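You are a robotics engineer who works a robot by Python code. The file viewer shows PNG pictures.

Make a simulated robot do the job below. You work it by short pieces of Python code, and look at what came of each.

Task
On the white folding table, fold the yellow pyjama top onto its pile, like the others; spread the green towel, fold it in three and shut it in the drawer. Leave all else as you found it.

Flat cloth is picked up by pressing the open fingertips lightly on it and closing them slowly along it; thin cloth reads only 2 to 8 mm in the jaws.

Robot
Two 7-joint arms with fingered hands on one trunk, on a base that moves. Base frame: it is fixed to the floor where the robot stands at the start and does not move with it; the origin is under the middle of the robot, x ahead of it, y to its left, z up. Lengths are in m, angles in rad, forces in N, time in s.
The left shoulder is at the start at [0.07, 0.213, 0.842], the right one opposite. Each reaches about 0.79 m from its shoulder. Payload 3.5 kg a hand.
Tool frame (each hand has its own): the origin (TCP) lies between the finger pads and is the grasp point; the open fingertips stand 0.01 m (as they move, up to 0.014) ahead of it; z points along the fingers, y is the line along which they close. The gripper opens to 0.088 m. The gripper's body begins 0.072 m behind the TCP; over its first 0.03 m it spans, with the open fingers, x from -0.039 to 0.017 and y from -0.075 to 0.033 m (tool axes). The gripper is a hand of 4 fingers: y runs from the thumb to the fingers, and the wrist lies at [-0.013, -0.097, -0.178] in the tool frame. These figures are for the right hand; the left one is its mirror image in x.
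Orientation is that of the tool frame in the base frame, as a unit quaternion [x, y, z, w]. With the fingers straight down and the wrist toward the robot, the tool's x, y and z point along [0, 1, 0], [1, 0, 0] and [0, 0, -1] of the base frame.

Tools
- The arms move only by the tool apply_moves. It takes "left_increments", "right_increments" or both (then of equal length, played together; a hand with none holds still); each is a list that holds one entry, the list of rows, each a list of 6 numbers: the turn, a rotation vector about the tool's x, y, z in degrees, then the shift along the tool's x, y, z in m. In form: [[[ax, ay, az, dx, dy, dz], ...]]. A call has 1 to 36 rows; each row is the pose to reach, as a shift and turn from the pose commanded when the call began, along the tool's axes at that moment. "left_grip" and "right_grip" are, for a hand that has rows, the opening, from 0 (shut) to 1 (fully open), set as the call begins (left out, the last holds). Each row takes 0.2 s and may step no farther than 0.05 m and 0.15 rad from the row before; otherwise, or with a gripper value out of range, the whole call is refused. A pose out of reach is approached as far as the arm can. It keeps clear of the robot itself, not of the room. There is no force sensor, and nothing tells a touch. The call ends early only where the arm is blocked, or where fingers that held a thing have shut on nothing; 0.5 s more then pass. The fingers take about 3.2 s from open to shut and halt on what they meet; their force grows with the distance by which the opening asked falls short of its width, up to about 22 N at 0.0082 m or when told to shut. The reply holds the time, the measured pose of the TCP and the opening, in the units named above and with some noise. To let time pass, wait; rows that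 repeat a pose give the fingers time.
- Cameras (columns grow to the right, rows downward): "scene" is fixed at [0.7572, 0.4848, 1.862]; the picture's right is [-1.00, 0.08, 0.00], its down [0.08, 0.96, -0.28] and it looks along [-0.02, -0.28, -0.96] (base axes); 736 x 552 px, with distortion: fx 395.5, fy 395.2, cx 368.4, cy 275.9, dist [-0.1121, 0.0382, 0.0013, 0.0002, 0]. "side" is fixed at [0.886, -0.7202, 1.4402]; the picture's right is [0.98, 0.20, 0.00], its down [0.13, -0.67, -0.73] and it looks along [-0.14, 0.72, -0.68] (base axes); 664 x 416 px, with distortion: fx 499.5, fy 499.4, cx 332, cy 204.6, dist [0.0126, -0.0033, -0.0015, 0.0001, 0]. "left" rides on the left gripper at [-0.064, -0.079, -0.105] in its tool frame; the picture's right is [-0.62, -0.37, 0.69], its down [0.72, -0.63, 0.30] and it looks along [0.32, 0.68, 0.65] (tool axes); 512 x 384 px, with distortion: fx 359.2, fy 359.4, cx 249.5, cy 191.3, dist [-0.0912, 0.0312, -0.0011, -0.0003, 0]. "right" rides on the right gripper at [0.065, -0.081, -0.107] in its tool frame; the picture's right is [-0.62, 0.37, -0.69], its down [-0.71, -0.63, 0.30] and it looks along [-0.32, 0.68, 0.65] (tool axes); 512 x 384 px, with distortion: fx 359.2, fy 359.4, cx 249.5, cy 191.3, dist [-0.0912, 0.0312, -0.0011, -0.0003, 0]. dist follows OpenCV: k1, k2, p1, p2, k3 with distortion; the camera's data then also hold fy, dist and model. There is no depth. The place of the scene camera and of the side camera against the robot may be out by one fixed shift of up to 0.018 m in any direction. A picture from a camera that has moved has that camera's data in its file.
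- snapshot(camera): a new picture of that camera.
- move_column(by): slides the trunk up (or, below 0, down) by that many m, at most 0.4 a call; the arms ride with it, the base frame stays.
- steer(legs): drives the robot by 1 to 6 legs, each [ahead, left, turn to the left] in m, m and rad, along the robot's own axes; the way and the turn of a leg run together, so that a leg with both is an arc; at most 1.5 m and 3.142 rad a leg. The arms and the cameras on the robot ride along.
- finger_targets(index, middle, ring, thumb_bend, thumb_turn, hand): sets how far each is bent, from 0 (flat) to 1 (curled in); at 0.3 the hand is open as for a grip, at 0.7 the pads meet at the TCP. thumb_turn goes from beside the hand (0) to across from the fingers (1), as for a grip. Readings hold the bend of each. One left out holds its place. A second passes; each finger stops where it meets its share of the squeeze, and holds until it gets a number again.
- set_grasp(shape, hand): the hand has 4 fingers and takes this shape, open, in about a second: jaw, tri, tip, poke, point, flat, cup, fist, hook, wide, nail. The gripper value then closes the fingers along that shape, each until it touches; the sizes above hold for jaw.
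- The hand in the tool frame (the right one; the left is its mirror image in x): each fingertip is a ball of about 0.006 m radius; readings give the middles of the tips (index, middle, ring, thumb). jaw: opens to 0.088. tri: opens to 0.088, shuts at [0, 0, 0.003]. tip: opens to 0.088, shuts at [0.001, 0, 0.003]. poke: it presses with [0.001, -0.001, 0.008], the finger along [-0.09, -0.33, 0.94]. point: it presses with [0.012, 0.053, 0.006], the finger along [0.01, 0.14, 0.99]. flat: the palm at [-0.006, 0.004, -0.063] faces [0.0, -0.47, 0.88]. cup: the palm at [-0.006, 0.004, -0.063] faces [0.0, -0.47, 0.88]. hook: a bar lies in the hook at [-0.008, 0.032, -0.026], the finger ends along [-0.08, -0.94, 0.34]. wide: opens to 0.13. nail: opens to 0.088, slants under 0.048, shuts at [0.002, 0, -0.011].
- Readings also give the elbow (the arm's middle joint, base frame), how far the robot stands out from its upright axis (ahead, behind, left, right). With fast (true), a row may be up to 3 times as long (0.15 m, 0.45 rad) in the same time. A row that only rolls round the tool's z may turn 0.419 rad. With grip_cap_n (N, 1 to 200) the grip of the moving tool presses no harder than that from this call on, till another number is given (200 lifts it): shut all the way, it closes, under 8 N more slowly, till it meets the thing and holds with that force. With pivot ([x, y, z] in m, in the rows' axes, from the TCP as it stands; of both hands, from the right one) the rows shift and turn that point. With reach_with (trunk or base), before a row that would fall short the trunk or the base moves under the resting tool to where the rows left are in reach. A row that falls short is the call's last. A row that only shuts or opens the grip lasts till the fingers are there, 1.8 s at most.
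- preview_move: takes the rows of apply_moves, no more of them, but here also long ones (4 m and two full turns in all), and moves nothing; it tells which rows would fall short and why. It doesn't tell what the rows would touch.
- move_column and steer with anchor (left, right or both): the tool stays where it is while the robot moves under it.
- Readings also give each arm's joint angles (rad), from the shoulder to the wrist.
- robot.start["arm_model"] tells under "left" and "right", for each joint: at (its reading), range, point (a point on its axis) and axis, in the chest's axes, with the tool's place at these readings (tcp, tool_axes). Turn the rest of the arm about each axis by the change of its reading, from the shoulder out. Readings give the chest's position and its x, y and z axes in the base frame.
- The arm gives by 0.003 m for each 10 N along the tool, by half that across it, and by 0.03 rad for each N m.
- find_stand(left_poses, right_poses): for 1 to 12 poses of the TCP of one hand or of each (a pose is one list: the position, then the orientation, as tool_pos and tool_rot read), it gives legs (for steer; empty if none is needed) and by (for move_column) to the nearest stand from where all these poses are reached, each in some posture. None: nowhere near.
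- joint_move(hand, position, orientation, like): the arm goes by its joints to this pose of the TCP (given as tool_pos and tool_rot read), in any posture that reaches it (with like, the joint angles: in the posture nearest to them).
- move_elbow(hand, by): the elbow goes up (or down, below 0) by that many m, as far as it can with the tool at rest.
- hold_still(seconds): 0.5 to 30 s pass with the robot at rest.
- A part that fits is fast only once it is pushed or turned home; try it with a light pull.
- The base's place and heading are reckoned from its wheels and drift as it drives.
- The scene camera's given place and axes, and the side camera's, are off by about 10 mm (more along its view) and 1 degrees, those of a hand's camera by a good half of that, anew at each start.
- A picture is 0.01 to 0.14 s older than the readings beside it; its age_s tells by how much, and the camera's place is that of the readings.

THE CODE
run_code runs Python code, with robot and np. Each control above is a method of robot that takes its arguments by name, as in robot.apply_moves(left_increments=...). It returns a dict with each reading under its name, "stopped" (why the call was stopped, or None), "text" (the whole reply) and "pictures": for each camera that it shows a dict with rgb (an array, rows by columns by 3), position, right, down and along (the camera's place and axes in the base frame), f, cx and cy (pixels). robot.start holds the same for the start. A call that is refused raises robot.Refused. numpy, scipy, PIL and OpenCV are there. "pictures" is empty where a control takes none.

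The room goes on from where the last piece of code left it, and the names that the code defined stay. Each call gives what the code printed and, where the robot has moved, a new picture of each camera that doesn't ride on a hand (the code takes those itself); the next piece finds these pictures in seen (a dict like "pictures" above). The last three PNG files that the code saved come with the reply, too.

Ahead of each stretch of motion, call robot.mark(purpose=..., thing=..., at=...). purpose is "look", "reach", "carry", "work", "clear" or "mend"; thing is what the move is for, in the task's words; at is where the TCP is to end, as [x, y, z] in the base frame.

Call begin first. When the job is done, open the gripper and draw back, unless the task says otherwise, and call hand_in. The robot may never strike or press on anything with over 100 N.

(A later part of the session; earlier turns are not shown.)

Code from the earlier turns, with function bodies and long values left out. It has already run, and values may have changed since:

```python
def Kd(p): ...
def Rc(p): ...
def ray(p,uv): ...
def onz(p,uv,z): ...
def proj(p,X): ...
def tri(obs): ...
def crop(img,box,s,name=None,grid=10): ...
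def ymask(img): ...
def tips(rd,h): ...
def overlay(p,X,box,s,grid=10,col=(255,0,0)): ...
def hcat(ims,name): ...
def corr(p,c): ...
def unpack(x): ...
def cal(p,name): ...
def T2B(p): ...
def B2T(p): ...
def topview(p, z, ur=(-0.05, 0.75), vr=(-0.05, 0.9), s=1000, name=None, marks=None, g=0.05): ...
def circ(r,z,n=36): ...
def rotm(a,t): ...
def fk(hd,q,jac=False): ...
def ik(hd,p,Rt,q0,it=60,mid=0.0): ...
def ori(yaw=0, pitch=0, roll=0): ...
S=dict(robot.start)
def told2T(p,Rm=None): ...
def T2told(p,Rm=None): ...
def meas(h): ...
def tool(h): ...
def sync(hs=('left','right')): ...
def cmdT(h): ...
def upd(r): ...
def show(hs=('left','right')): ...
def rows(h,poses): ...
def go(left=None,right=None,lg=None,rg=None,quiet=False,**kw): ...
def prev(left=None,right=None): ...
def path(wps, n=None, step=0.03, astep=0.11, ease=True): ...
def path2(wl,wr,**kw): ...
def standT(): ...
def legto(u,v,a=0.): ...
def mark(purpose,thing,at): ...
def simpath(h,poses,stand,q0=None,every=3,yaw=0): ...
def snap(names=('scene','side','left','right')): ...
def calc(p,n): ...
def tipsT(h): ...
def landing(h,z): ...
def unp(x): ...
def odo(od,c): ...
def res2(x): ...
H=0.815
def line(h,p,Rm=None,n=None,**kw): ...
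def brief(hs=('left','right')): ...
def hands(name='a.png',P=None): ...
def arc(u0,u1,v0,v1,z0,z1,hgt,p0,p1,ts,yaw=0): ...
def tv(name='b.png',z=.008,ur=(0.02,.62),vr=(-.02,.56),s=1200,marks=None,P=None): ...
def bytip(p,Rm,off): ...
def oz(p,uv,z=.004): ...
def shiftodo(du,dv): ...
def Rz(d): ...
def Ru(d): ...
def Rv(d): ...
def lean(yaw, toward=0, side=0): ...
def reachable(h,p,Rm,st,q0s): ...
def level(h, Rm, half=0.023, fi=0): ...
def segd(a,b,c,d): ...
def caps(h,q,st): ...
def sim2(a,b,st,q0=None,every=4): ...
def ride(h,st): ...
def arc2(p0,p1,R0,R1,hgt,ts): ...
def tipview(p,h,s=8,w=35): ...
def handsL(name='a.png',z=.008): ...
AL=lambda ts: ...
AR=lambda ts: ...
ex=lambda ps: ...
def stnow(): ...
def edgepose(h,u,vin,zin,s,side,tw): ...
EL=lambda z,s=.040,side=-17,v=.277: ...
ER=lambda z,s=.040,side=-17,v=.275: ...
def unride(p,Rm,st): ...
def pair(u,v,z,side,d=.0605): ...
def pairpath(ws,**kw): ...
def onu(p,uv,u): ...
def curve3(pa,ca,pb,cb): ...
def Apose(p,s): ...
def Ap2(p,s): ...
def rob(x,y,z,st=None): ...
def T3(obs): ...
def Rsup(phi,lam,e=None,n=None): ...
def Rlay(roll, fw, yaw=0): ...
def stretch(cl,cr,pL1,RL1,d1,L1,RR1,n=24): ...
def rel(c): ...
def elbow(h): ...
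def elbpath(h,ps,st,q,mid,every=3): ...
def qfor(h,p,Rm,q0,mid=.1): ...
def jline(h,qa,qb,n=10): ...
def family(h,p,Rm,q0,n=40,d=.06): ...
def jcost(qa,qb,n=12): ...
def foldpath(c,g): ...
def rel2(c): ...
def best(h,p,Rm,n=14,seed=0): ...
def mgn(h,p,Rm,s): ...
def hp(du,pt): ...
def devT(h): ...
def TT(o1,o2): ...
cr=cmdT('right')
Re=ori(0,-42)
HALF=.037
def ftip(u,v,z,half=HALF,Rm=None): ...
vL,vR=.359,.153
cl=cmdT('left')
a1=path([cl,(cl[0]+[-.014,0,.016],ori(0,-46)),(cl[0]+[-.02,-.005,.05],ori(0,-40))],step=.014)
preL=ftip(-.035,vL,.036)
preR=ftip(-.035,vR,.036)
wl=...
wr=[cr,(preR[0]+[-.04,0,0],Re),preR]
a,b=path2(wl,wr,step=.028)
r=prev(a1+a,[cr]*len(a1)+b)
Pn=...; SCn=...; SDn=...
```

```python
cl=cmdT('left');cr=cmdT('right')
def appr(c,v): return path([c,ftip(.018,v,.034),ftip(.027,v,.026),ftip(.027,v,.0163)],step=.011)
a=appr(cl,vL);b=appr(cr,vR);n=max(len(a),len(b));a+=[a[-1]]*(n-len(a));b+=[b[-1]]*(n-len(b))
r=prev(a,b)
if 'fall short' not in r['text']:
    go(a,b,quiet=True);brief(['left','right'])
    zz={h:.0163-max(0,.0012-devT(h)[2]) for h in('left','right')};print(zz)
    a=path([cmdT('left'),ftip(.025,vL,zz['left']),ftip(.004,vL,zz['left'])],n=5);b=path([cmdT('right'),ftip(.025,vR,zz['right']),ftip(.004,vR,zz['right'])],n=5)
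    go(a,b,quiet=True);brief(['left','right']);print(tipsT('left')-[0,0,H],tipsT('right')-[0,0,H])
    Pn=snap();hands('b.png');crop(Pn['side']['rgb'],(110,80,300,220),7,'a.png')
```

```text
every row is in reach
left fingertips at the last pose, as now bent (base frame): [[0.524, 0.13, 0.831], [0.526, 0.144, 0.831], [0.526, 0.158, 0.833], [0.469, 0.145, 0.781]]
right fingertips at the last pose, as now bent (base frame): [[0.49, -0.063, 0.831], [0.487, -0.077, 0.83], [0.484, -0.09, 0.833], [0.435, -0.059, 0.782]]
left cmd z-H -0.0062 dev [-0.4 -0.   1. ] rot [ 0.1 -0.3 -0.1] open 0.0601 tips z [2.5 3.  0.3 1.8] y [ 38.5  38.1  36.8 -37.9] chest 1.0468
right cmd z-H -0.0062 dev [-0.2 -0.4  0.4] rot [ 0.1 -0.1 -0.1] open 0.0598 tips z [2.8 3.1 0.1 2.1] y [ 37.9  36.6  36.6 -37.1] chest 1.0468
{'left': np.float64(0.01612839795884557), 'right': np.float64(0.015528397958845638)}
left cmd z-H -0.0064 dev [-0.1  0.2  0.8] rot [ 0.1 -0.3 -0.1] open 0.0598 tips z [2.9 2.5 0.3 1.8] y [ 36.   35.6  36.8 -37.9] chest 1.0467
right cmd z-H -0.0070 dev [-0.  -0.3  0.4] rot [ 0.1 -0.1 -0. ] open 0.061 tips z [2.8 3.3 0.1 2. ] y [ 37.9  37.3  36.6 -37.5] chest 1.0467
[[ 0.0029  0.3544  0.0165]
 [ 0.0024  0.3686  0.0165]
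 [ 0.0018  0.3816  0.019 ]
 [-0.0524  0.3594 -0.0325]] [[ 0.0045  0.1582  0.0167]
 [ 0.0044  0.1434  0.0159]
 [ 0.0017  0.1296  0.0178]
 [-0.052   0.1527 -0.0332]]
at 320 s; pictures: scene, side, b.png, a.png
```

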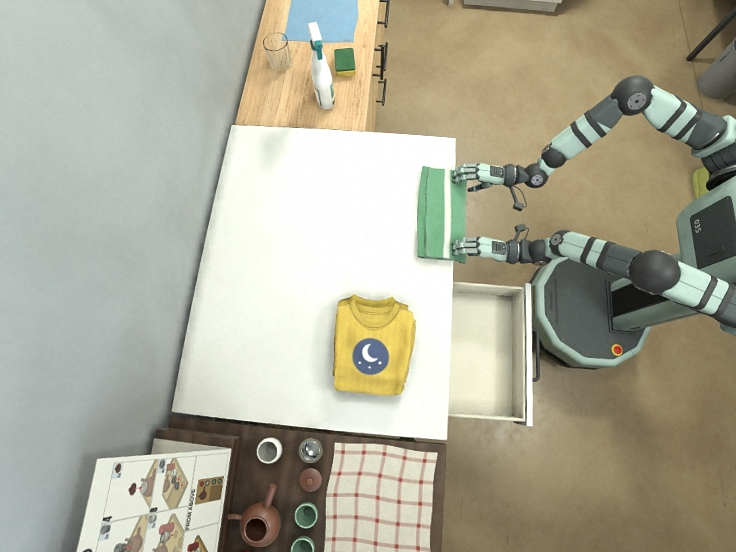

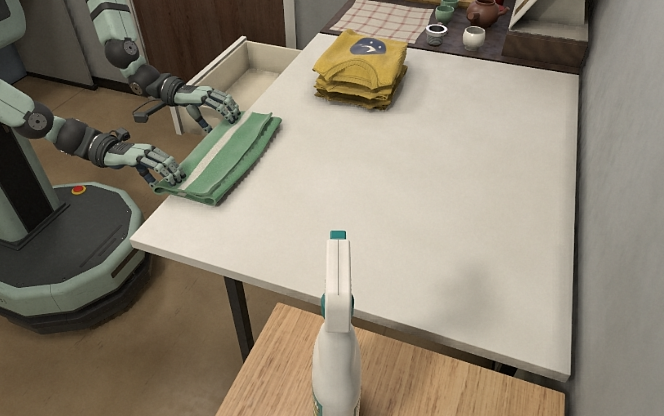

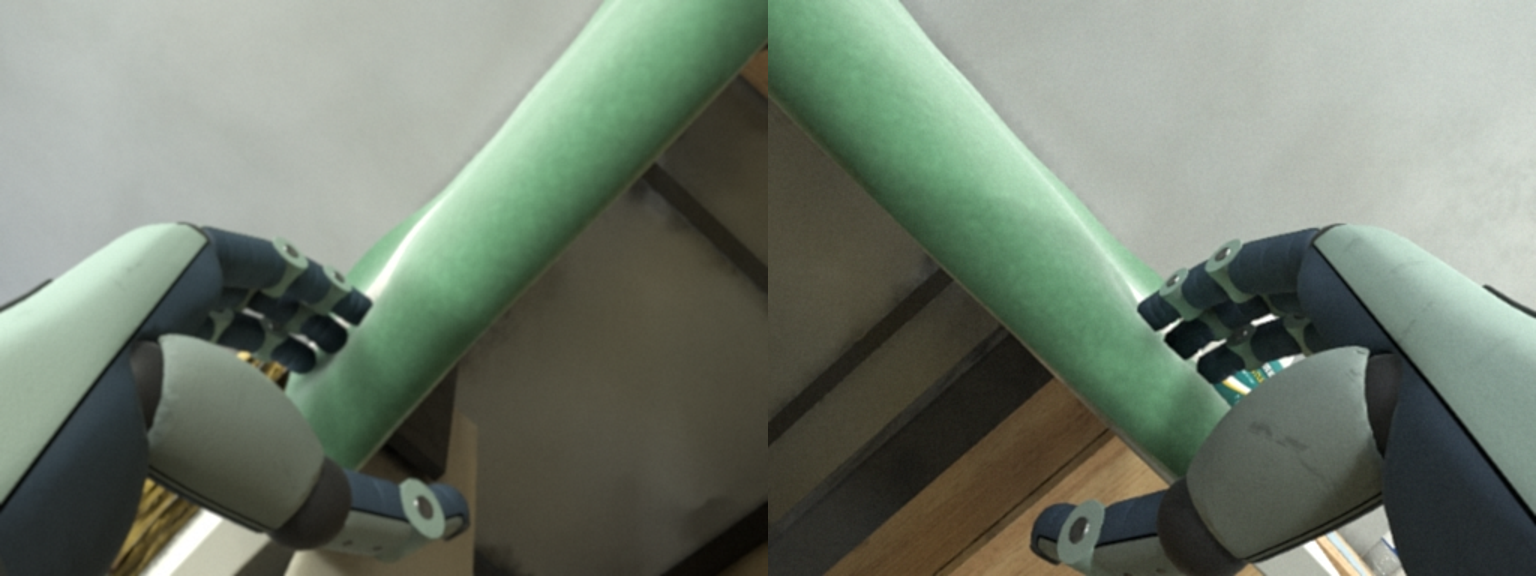

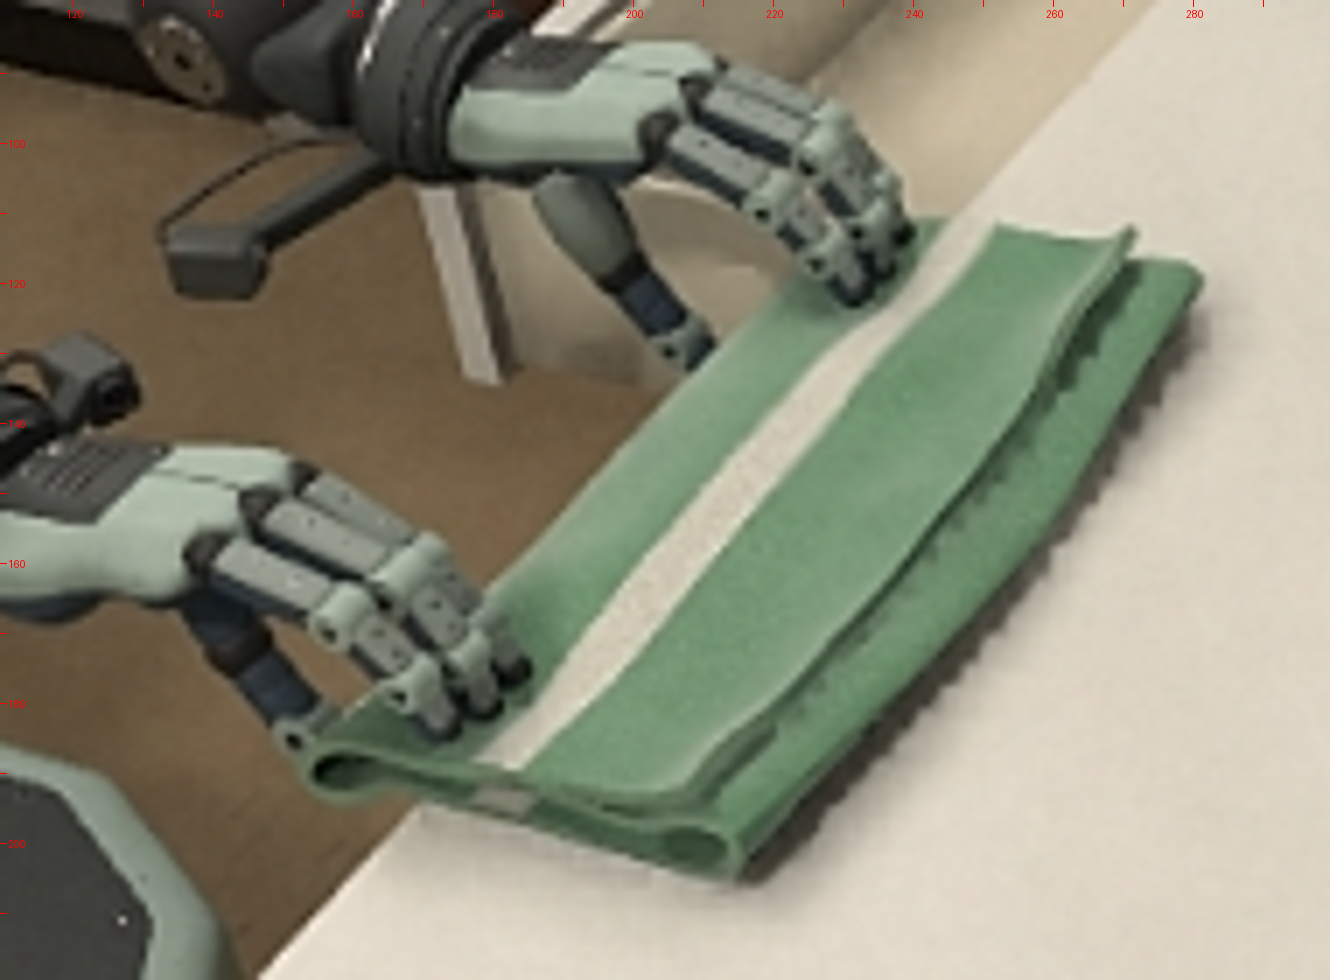

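```python
cl=cmdT('left');cr=cmdT('right')
ts=np.r_[np.arange(1,9)/8,1,1,1]
sh=Re[:,1]*.026+np.array([-.002,0,.002])
a=[(cl[0]+sh*t,Re) for t in ts];b=[(cr[0]+sh*t,Re) for t in ts]
r=go(a,b,lg=0,rg=0,quiet=True);brief(['left','right']);print(tipsT('left')-[0,0,H],tipsT('right')-[0,0,H])
Pn=snap();hands('b.png');crop(Pn['side']['rgb'],(110,80,300,220),7,'a.png')
```

```text
left cmd z-H 0.0130 dev [-0.3 -0.1  1.3] rot [ 0.  -0.3 -0.2] open 0.0087 tips z [4.3 5.4 0.3 2.7] y [ 11.5   8.7   3.5 -17.8] chest 1.0468
right cmd z-H 0.0124 dev [ 0.2 -0.4  1.5] rot [ 0.2 -0.3 -0.1] open 0.0052 tips z [3.1 4.6 0.4 2.6] y [  8.7   6.7   2.7 -18. ] chest 1.0468
[[ 0.0029  0.3535  0.0189]
 [ 0.0017  0.3696  0.0162]
 [-0.0056  0.3825  0.0164]
 [-0.0198  0.3589  0.0003]] [[ 0.0006  0.1577  0.0175]
 [ 0.0001  0.1426  0.015 ]
 [-0.0057  0.1294  0.0153]
 [-0.0195  0.1533 -0.0001]]
at 323 s; pictures: scene, side, b.png, a.png
```

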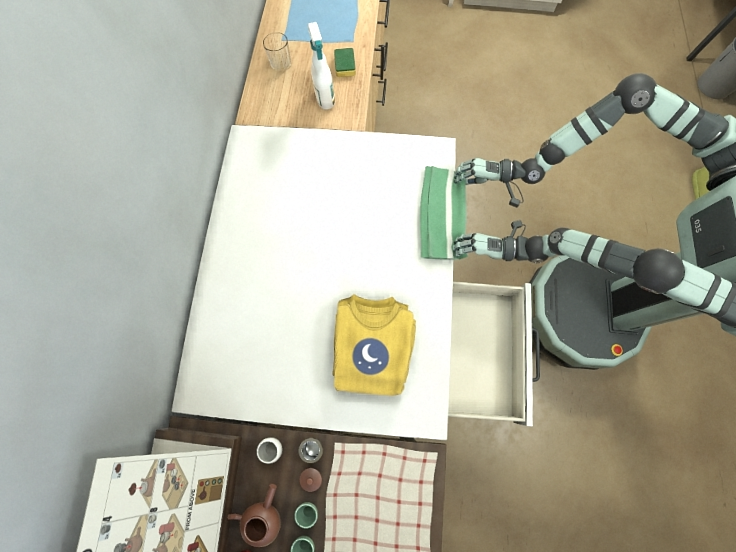

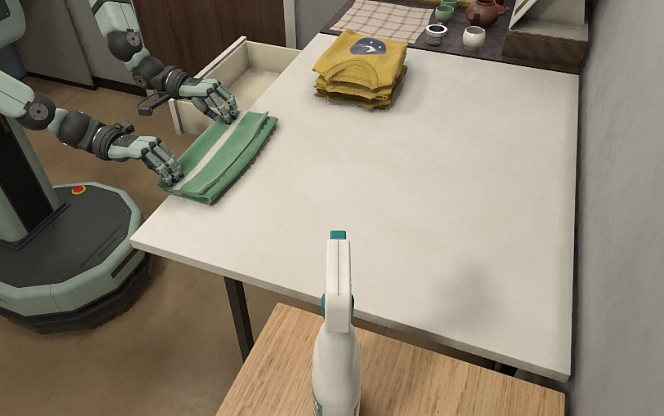

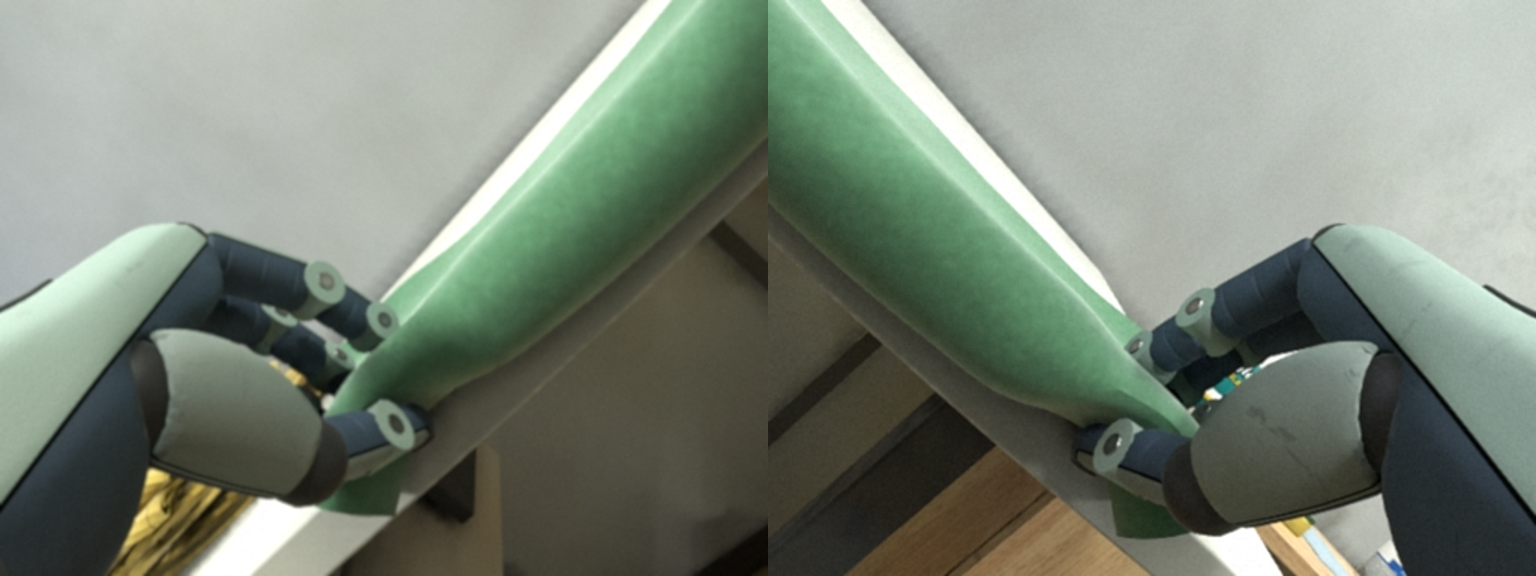

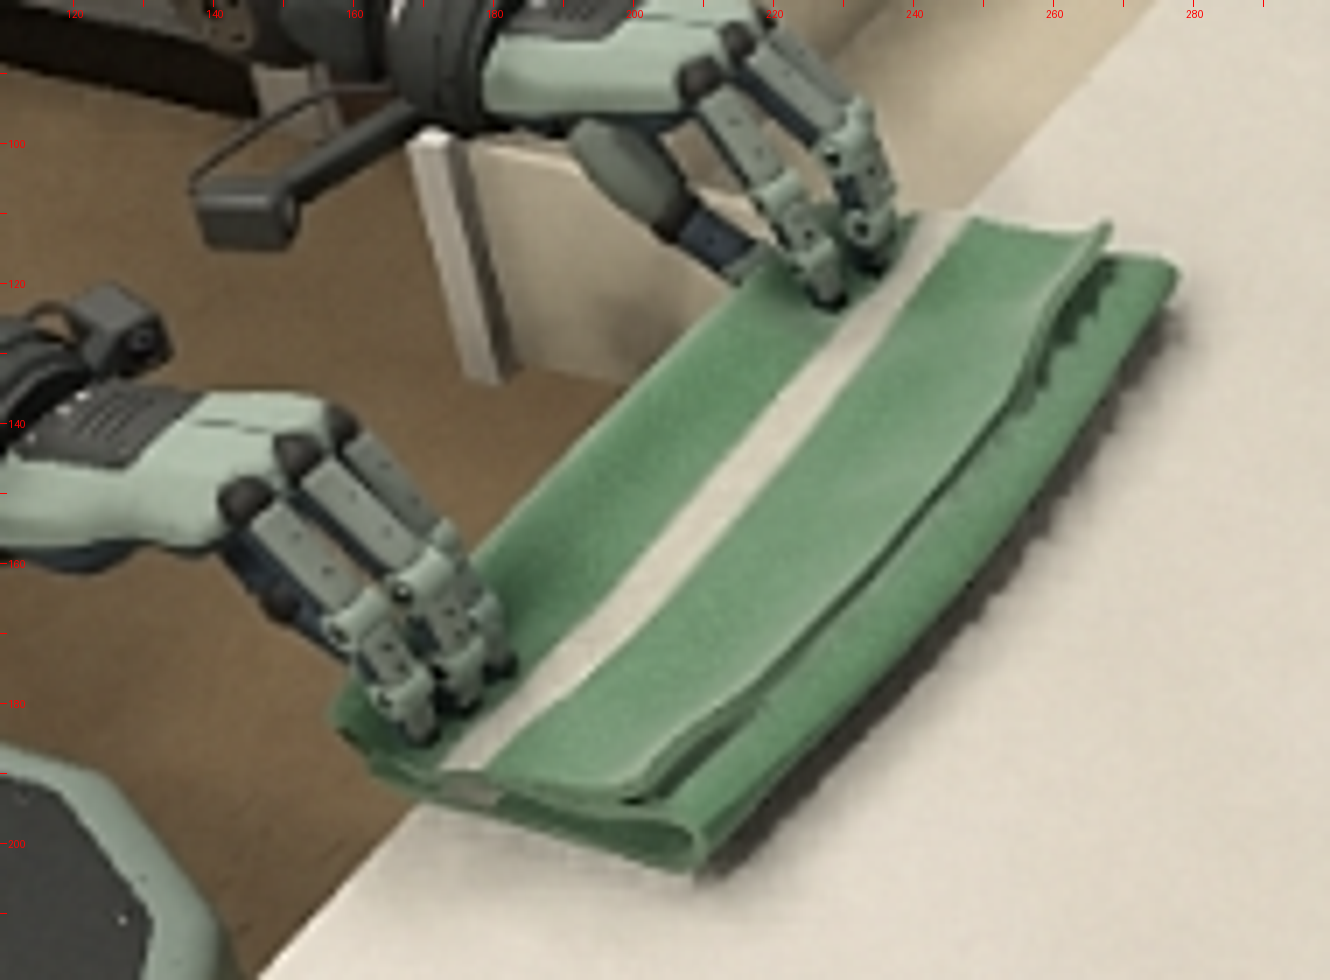

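```python
cl=cmdT('left');cr=cmdT('right')
def lift(c,dv=0): return [c,(c[0]+[0,0,.035],Re),(c[0]+[-.004,dv*.2,.085],Re),(np.array([-.03,c[0][1]+dv*.6,H+.125]),ori(0,-40)),(np.array([-.065,c[0][1]+dv,H+.135]),ori(0,-38))]
a,b=path2(lift(cl,.05),lift(cr,.05),step=.017);print(len(a))
r=prev(a,b)
if 'fall short' not in r['text']:
    mark('carry','green towel, folded',(-.09,.725,.725))
    go(a,b,quiet=True);brief(['left','right'])
    Pn=snap();hands('b.png');crop(Pn['side']['rgb'],(70,10,280,190),6,'a.png')
```

```text
13
every row is in reach
left fingertips at the last pose, as now bent (base frame): [[0.447, 0.187, 0.951], [0.452, 0.208, 0.951], [0.447, 0.223, 0.951], [0.433, 0.199, 0.94]]
right fingertips at the last pose, as now bent (base frame): [[0.415, 0.001, 0.949], [0.412, -0.013, 0.95], [0.405, -0.026, 0.949], [0.398, -0.001, 0.938]]
left cmd z-H 0.1350 dev [-0.3  0.2 -0.4] rot [ 0.2 -0.3  0.1] open 0.0029 tips z [ 4.4  3.1 -0.5  3.1] y [  8.9   6.1   1.2 -10.6] chest 1.0458
right cmd z-H 0.1350 dev [ 0.4 -0.1 -0.5] rot [ 0.1 -0.1 -0.1] open 0.0 tips z [ 4.3  2.7 -0.7  3. ] y [  4.2   2.2  -1.2 -14.9] chest 1.0458
at 328 s; pictures: scene, side, b.png, a.png
```

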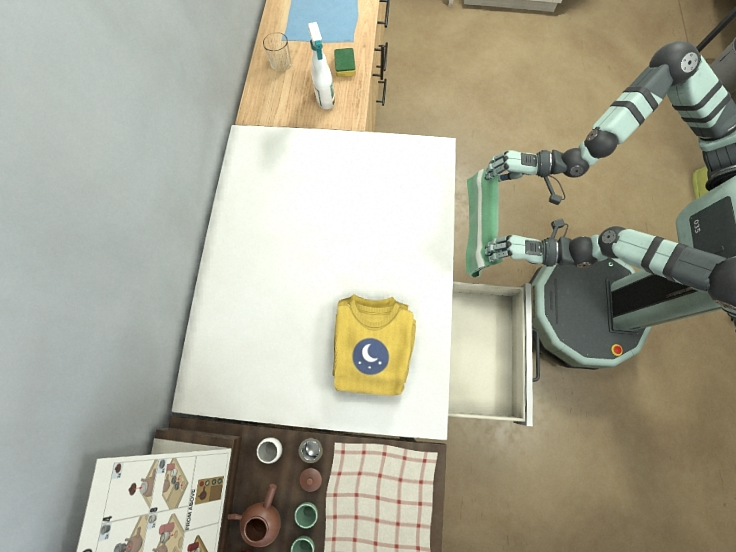

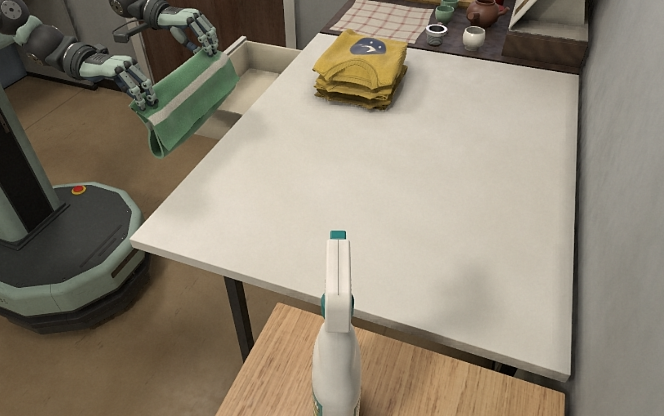

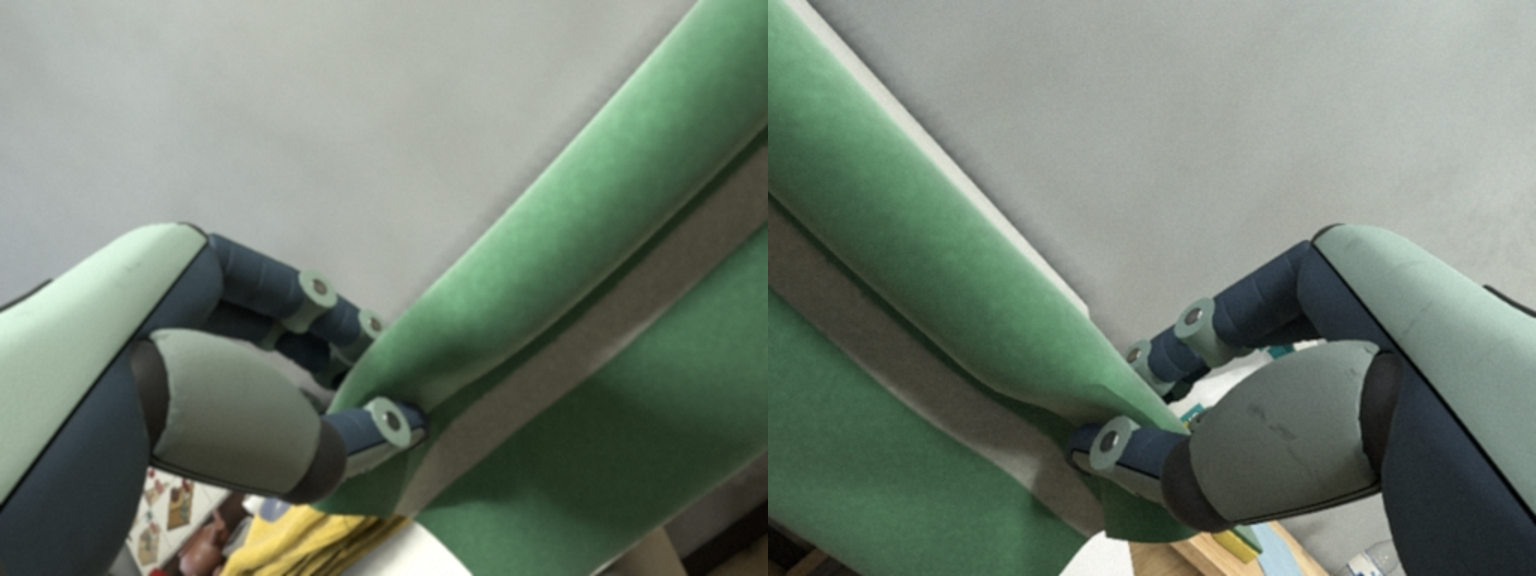

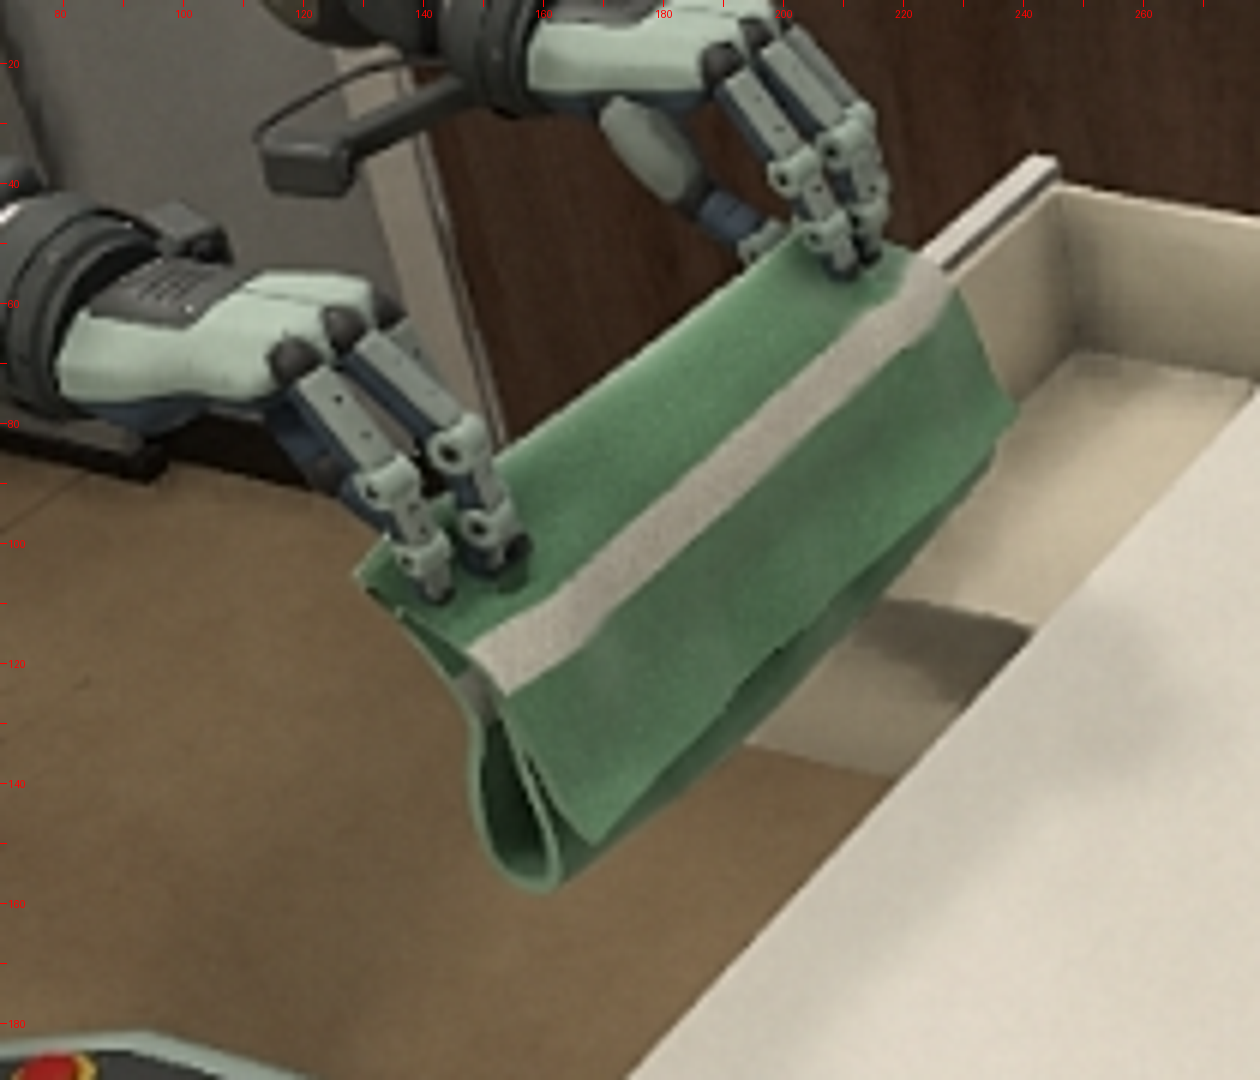

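```python
u0,v0,h0=standT()
r=upd(robot.steer(legs=[legto(u0,v0+.316,0.)]));sync();print(r['stopped'],standT());brief(['left','right'])
print(cmdT('left')[0],cmdT('right')[0])
Pn=snap();SDn=cal(Pn['side'],'side');SCn=cal(Pn['scene'],'scene')
hcat([crop(Pn['scene']['rgb'],(430,260,580,440),5),crop(Pn['side']['rgb'],(130,0,330,150),5)],'a.png')
hcat([tipview(SCn,'left',8,40),tipview(SCn,'right',8,40)],'c.png');hands('b.png')
```

```text
None (np.float64(-0.7242186758849124), np.float64(0.6584552378478932), np.float64(-3.9664355215041834e-05))
left cmd z-H 0.1344 dev [0. 0. 0.] rot [0. 0. 0.] open 0.0 tips z [ 5.1  3.7 -1.7  2.9] y [  9.1   4.4  -0.7 -11.3] chest 1.0458
right cmd z-H 0.1345 dev [0. 0. 0.] rot [0. 0. 0.] open 0.0 tips z [ 4.3  2.7 -0.7  3. ] y [  4.2   2.2  -1.2 -14.9] chest 1.0458
[-0.0647  0.7365  0.9494] [-0.0632  0.53    0.9495]
at 331 s; pictures: scene, side, a.png, c.png, b.png
```

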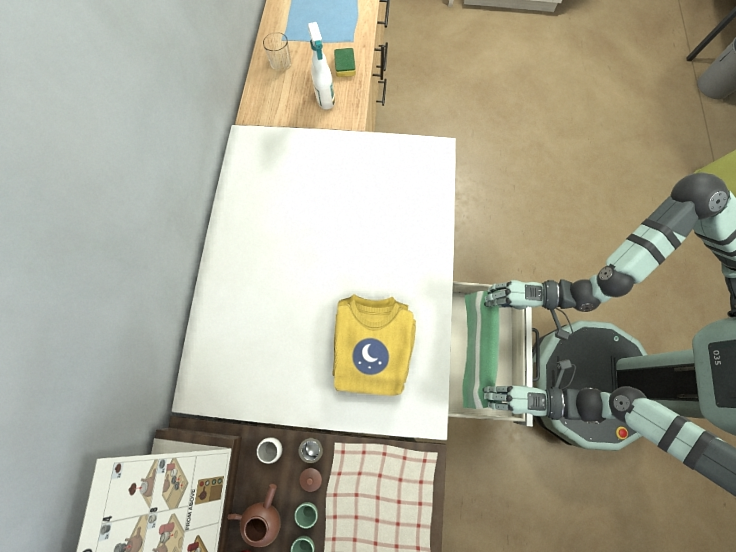

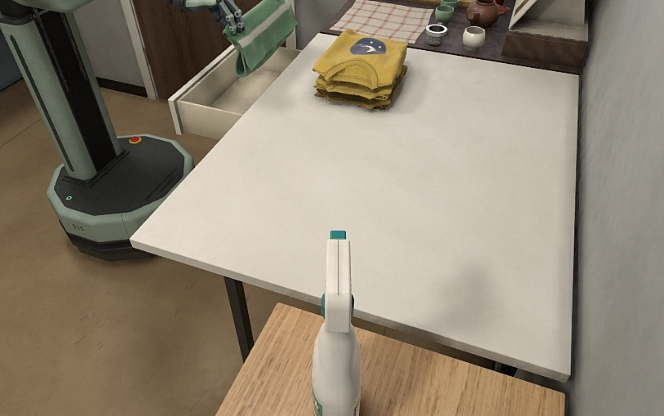

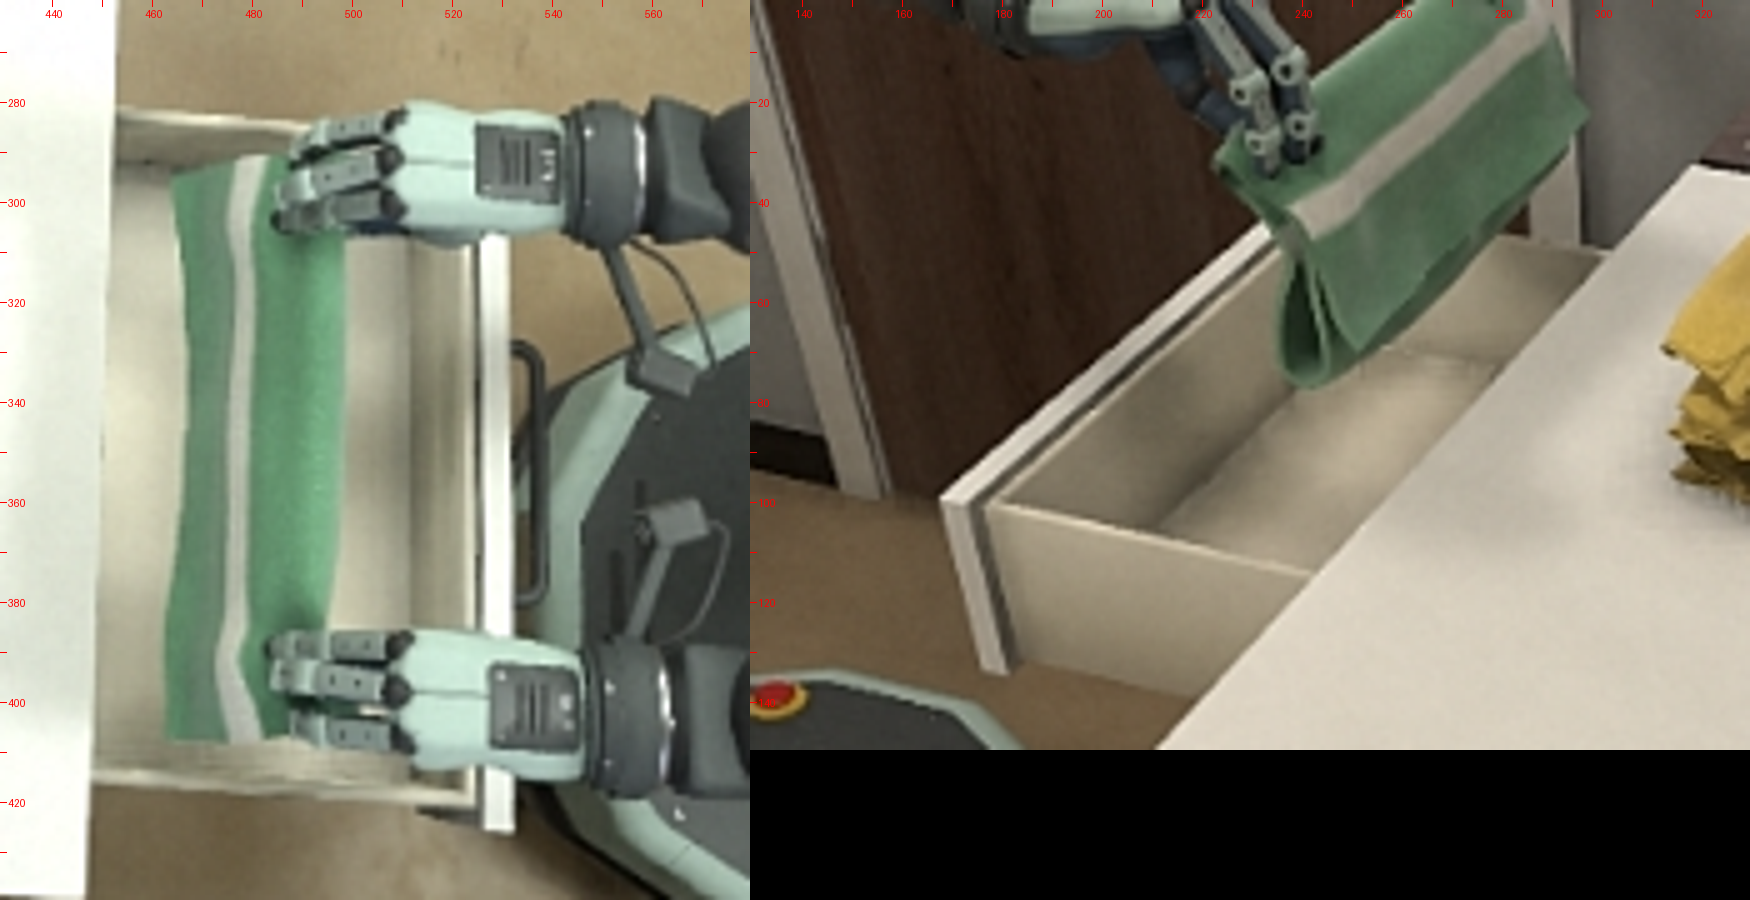

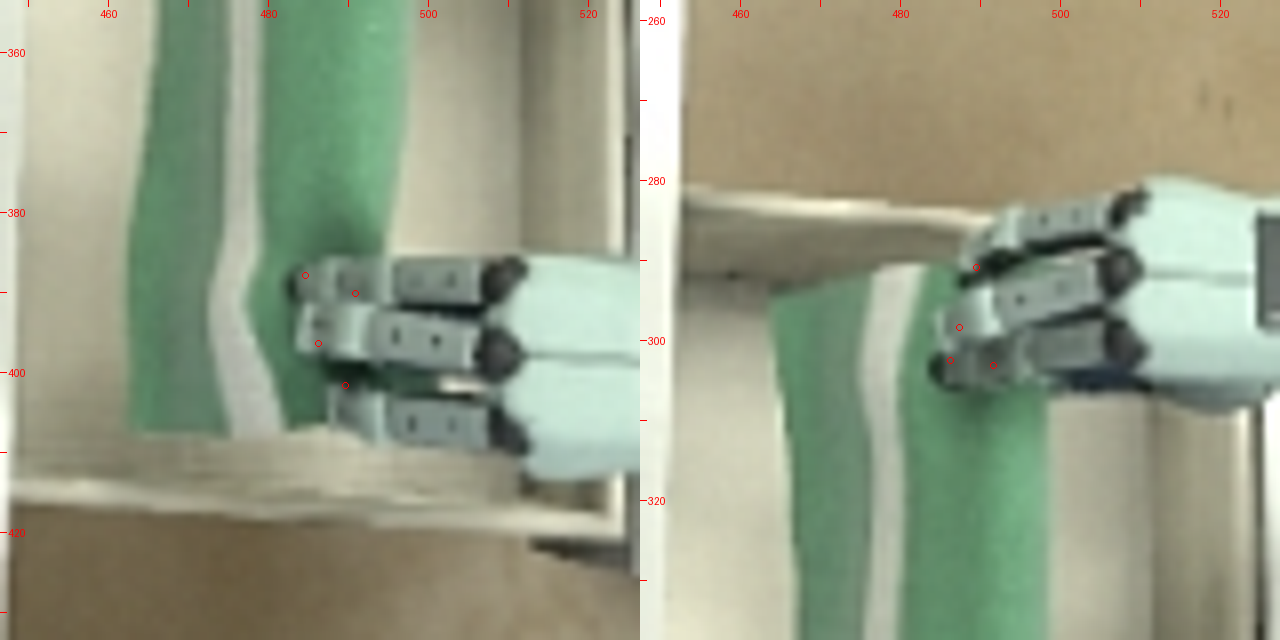

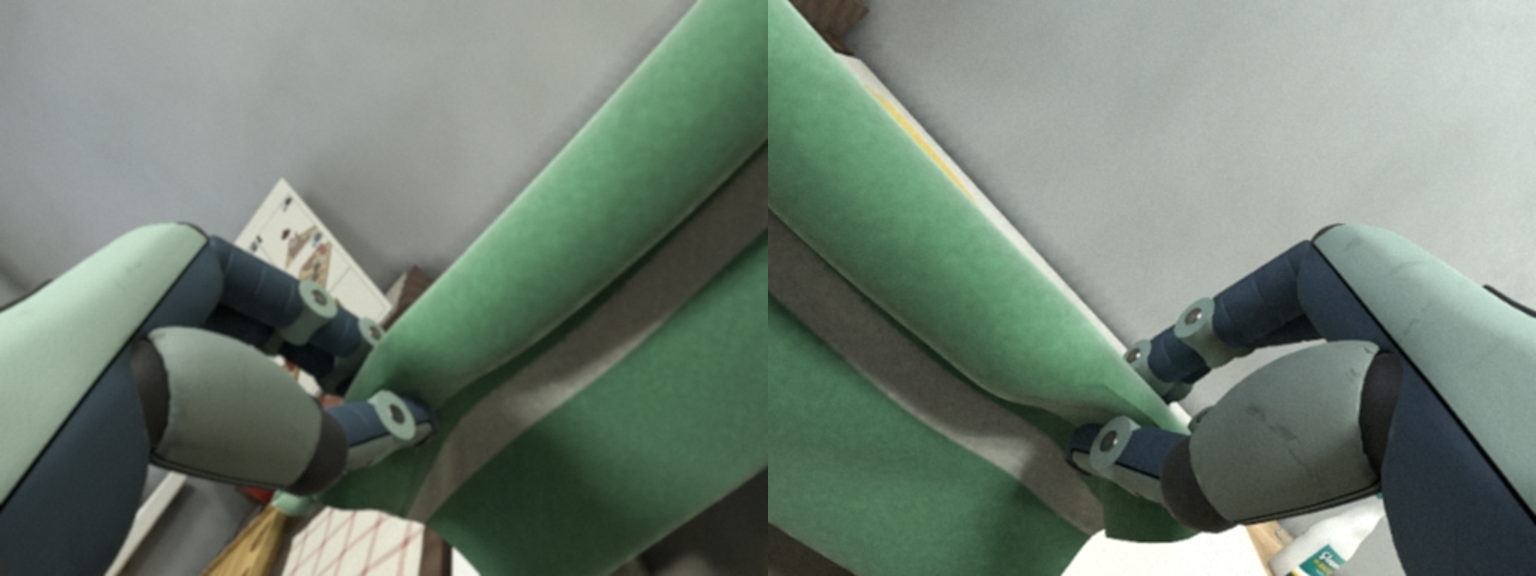

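```python
shiftodo(.002,.003)
print('top flap corner',TT((464,294),(251,70)))
cl=cmdT('left');cr=cmdT('right');dv=.6225-(cl[0][1]+cr[0][1])/2;print(dv)
pts=[(-.058,.875,-37),(-.045,.815,-34),(-.055,.795,-30),(-.088,.772,-22),(-.107,.748,-11),(-.112,.729,-2)]
wl=[cl]+[(np.array([u,cl[0][1]+dv,z]),ori(0,p)) for u,z,p in pts]
wr=[cr]+[(np.array([u,cr[0][1]+dv,z]),ori(0,p)) for u,z,p in pts]
a,b=path2(wl,wr,step=.018,astep=.07);print(len(a))
st=stnow();sim2(a,b,st,every=5)
r=prev(a,b)
if 'fall short' not in r['text']:
    mark('carry','green towel, folded',wl[-1][0])
    r=go(a,b,quiet=True);brief(['left','right'])
    Pn=snap();hands('b.png')
    hcat([crop(Pn['scene']['rgb'],(430,260,580,440),5),crop(Pn['side']['rgb'],(130,0,330,150),5)],'a.png')
```

```text
top flap corner (array([-0.0215,  0.4997,  0.8725]), [0.0011, 0.0011])
-0.013773116516153427
21
0  l [-0.063  0.738  0.13 ] e0.000 mg0.48(j2) r [-0.061  0.532  0.13 ] e0.000 mg0.75(j4) gap 0.026 cam-cam bottle 0.72
5  l [-0.058  0.726  0.063] e0.000 mg0.61(j2) r [-0.058  0.519  0.063] e0.000 mg0.78(j4) gap 0.027 cam-cam bottle 0.72
10  l [-0.051  0.726 -0.015] e0.000 mg0.64(j2) r [-0.051  0.519 -0.015] e0.000 mg0.86(j2) gap 0.027 cam-cam bottle 0.72
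15  l [-0.103  0.726 -0.059] e0.000 mg0.68(j2) r [-0.103  0.519 -0.059] e0.000 mg0.89(j5) gap 0.027 cam-cam bottle 0.75
20  l [-0.112  0.726 -0.086] e0.000 mg0.60(j2) r [-0.112  0.519 -0.086] e0.000 mg0.78(j5) gap 0.027 cam-cam bottle 0.76
every row is in reach
left fingertips at the last pose, as now bent (base frame): [[0.454, 0.51, 0.724], [0.453, 0.523, 0.724], [0.45, 0.54, 0.73], [0.435, 0.515, 0.726]]
right fingertips at the last pose, as now bent (base frame): [[0.417, 0.319, 0.725], [0.414, 0.308, 0.726], [0.406, 0.292, 0.729], [0.398, 0.32, 0.726]]
left cmd z-H -0.0860 dev [-0.5 -0.7  1.4] rot [-0.1 -0.1 -0.2] open 0.0 tips z [ 4.6  3.8 -1.6  4.6] y [  6.2   4.1  -2.1 -13.3] chest 1.0453
right cmd z-H -0.0860 dev [-0.1  0.9  0.3] rot [0.1 0.1 0.2] open 0.0 tips z [3.2 2.2 0.1 4.1] y [  1.9   0.5  -3.2 -16.7] chest 1.0453
at 336 s; pictures: scene, side, b.png, a.png
```

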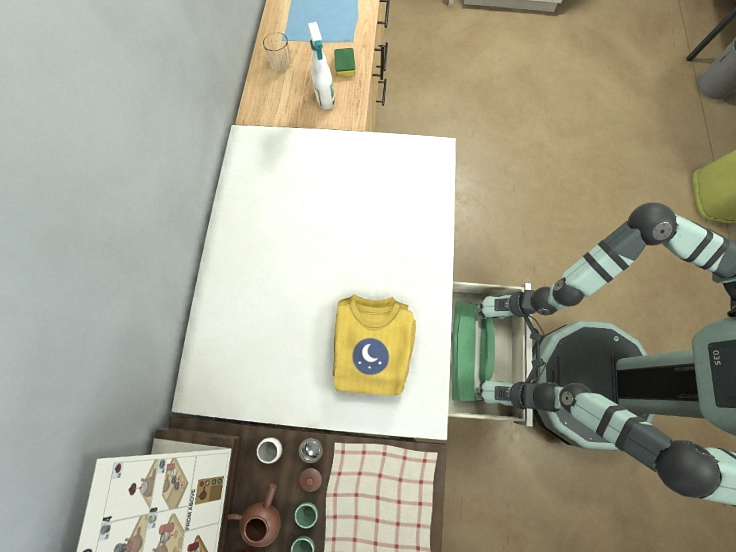

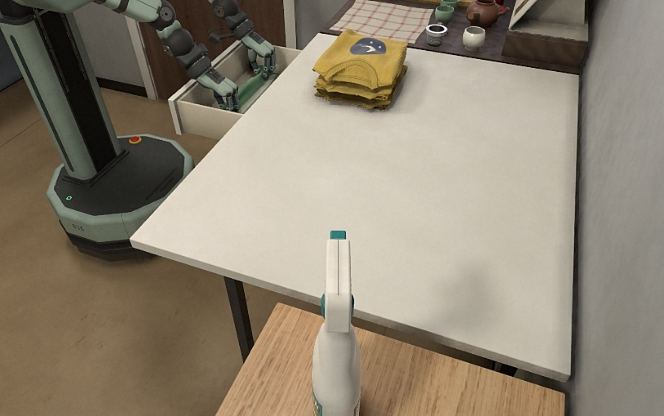

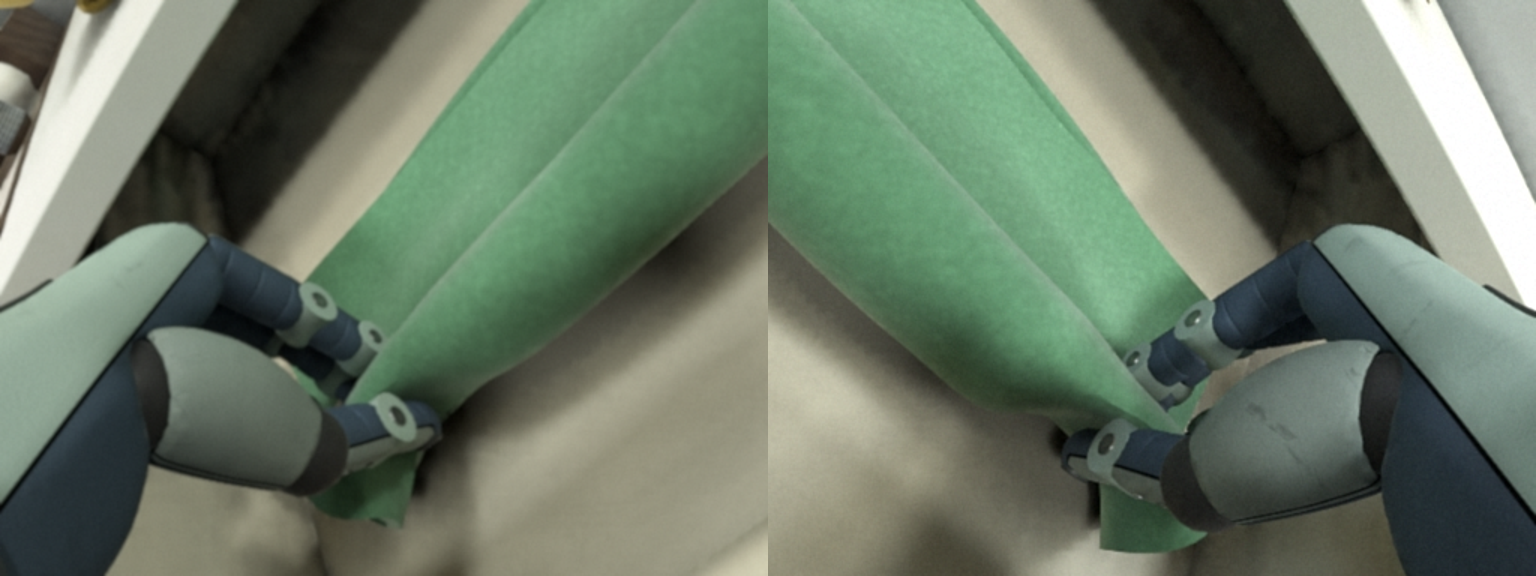

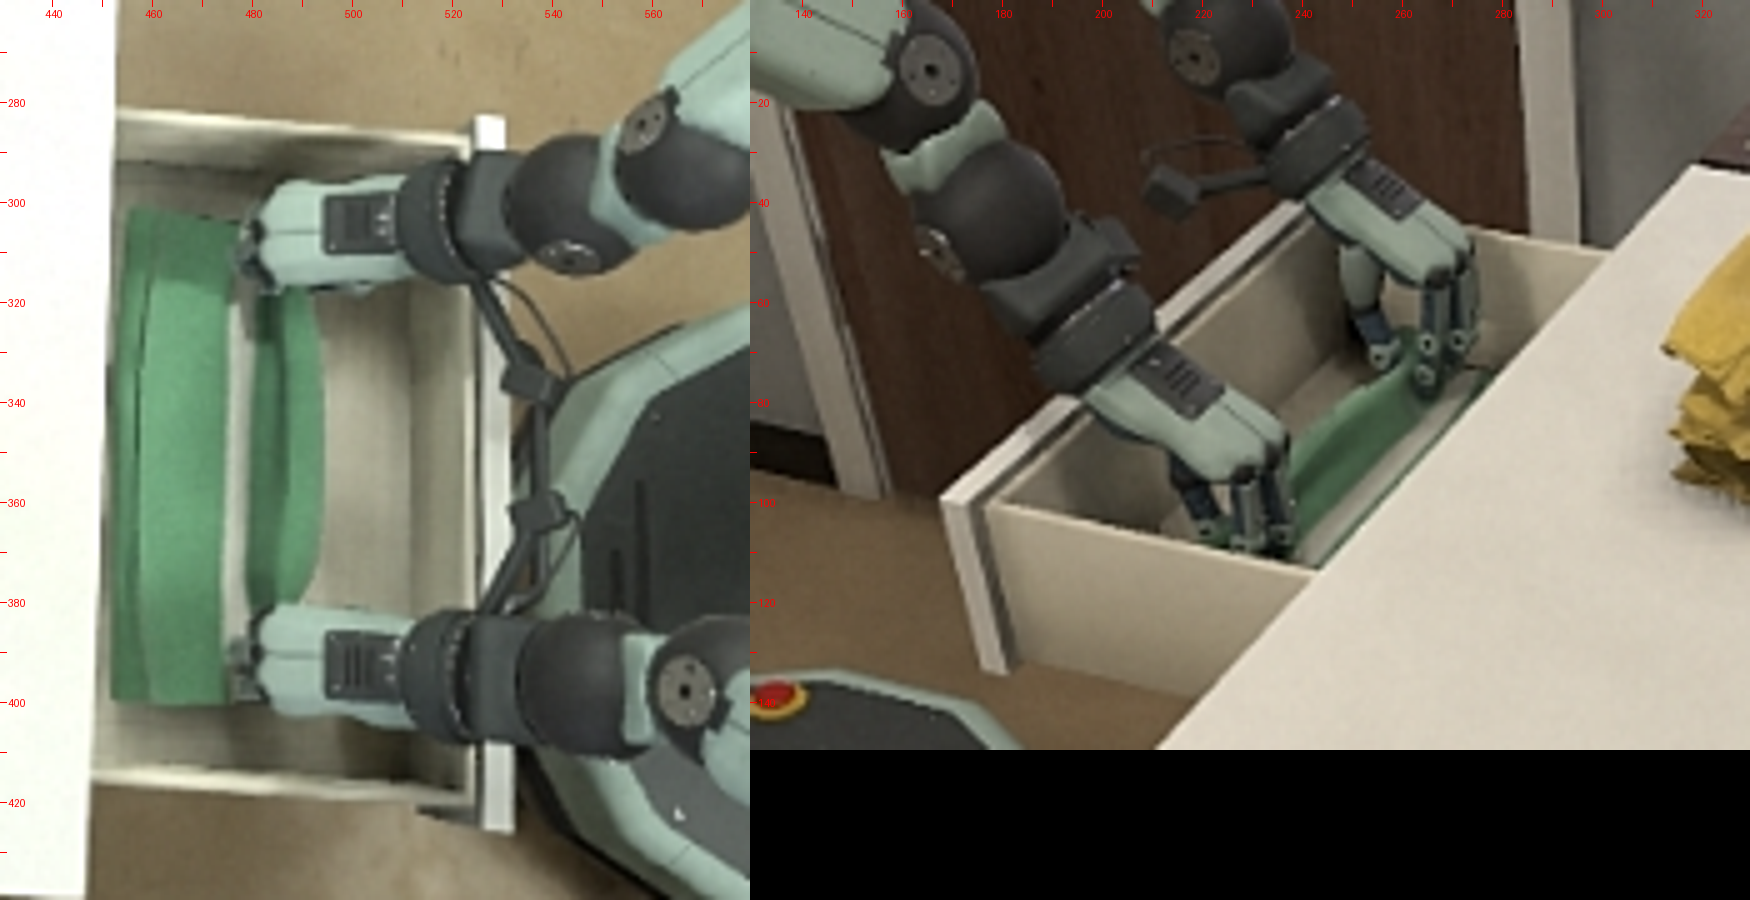

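```python
cl=cmdT('left');cr=cmdT('right')
mark('clear','green towel, folded',(-.14,.70,.84))
def rel3(c): return [(c[0]+np.array([-.014*t,0,.014*min(1,1.4*t)]),c[1]) for t in np.arange(1,8)/7]
a=rel3(cl);b=rel3(cr)
a+=path([a[-1],(a[-1][0]+[-.003,0,.03],cl[1]),(a[-1][0]+[-.008,0,.06],cl[1])],n=5,ease=False)
b+=path([b[-1],(b[-1][0]+[-.003,0,.03],cr[1]),(b[-1][0]+[-.008,0,.06],cr[1])],n=5,ease=False)
r=prev(a,b)
if 'fall short' not in r['text']:
    r=go(a,b,lg=.6,rg=.6,quiet=True);brief(['left','right'])
    Pn=snap();hands('b.png')
    hcat([crop(Pn['scene']['rgb'],(430,260,580,440),5),crop(Pn['side']['rgb'],(130,0,330,150),5)],'a.png')
```

```text
every row is in reach
left fingertips at the last pose, as now bent (base frame): [[0.431, 0.514, 0.798], [0.43, 0.527, 0.799], [0.428, 0.543, 0.805], [0.412, 0.519, 0.799]]
right fingertips at the last pose, as now bent (base frame): [[0.393, 0.323, 0.8], [0.39, 0.312, 0.801], [0.384, 0.297, 0.804], [0.374, 0.324, 0.799]]
left cmd z-H -0.0120 dev [-1.   0.3  0.4] rot [-0.2  0.  -0.1] open 0.0522 tips z [ 3.2  2.7 -0.4  2.1] y [ 31.7  32.3  33.3 -32.9] chest 1.0457
right cmd z-H -0.0120 dev [-0.6  0.2 -0.1] rot [-0.   0.2  0.1] open 0.0549 tips z [3.  2.4 0.8 3.4] y [ 32.2  31.8  33.4 -32.8] chest 1.0457
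at 339 s; pictures: scene, side, b.png, a.png
```

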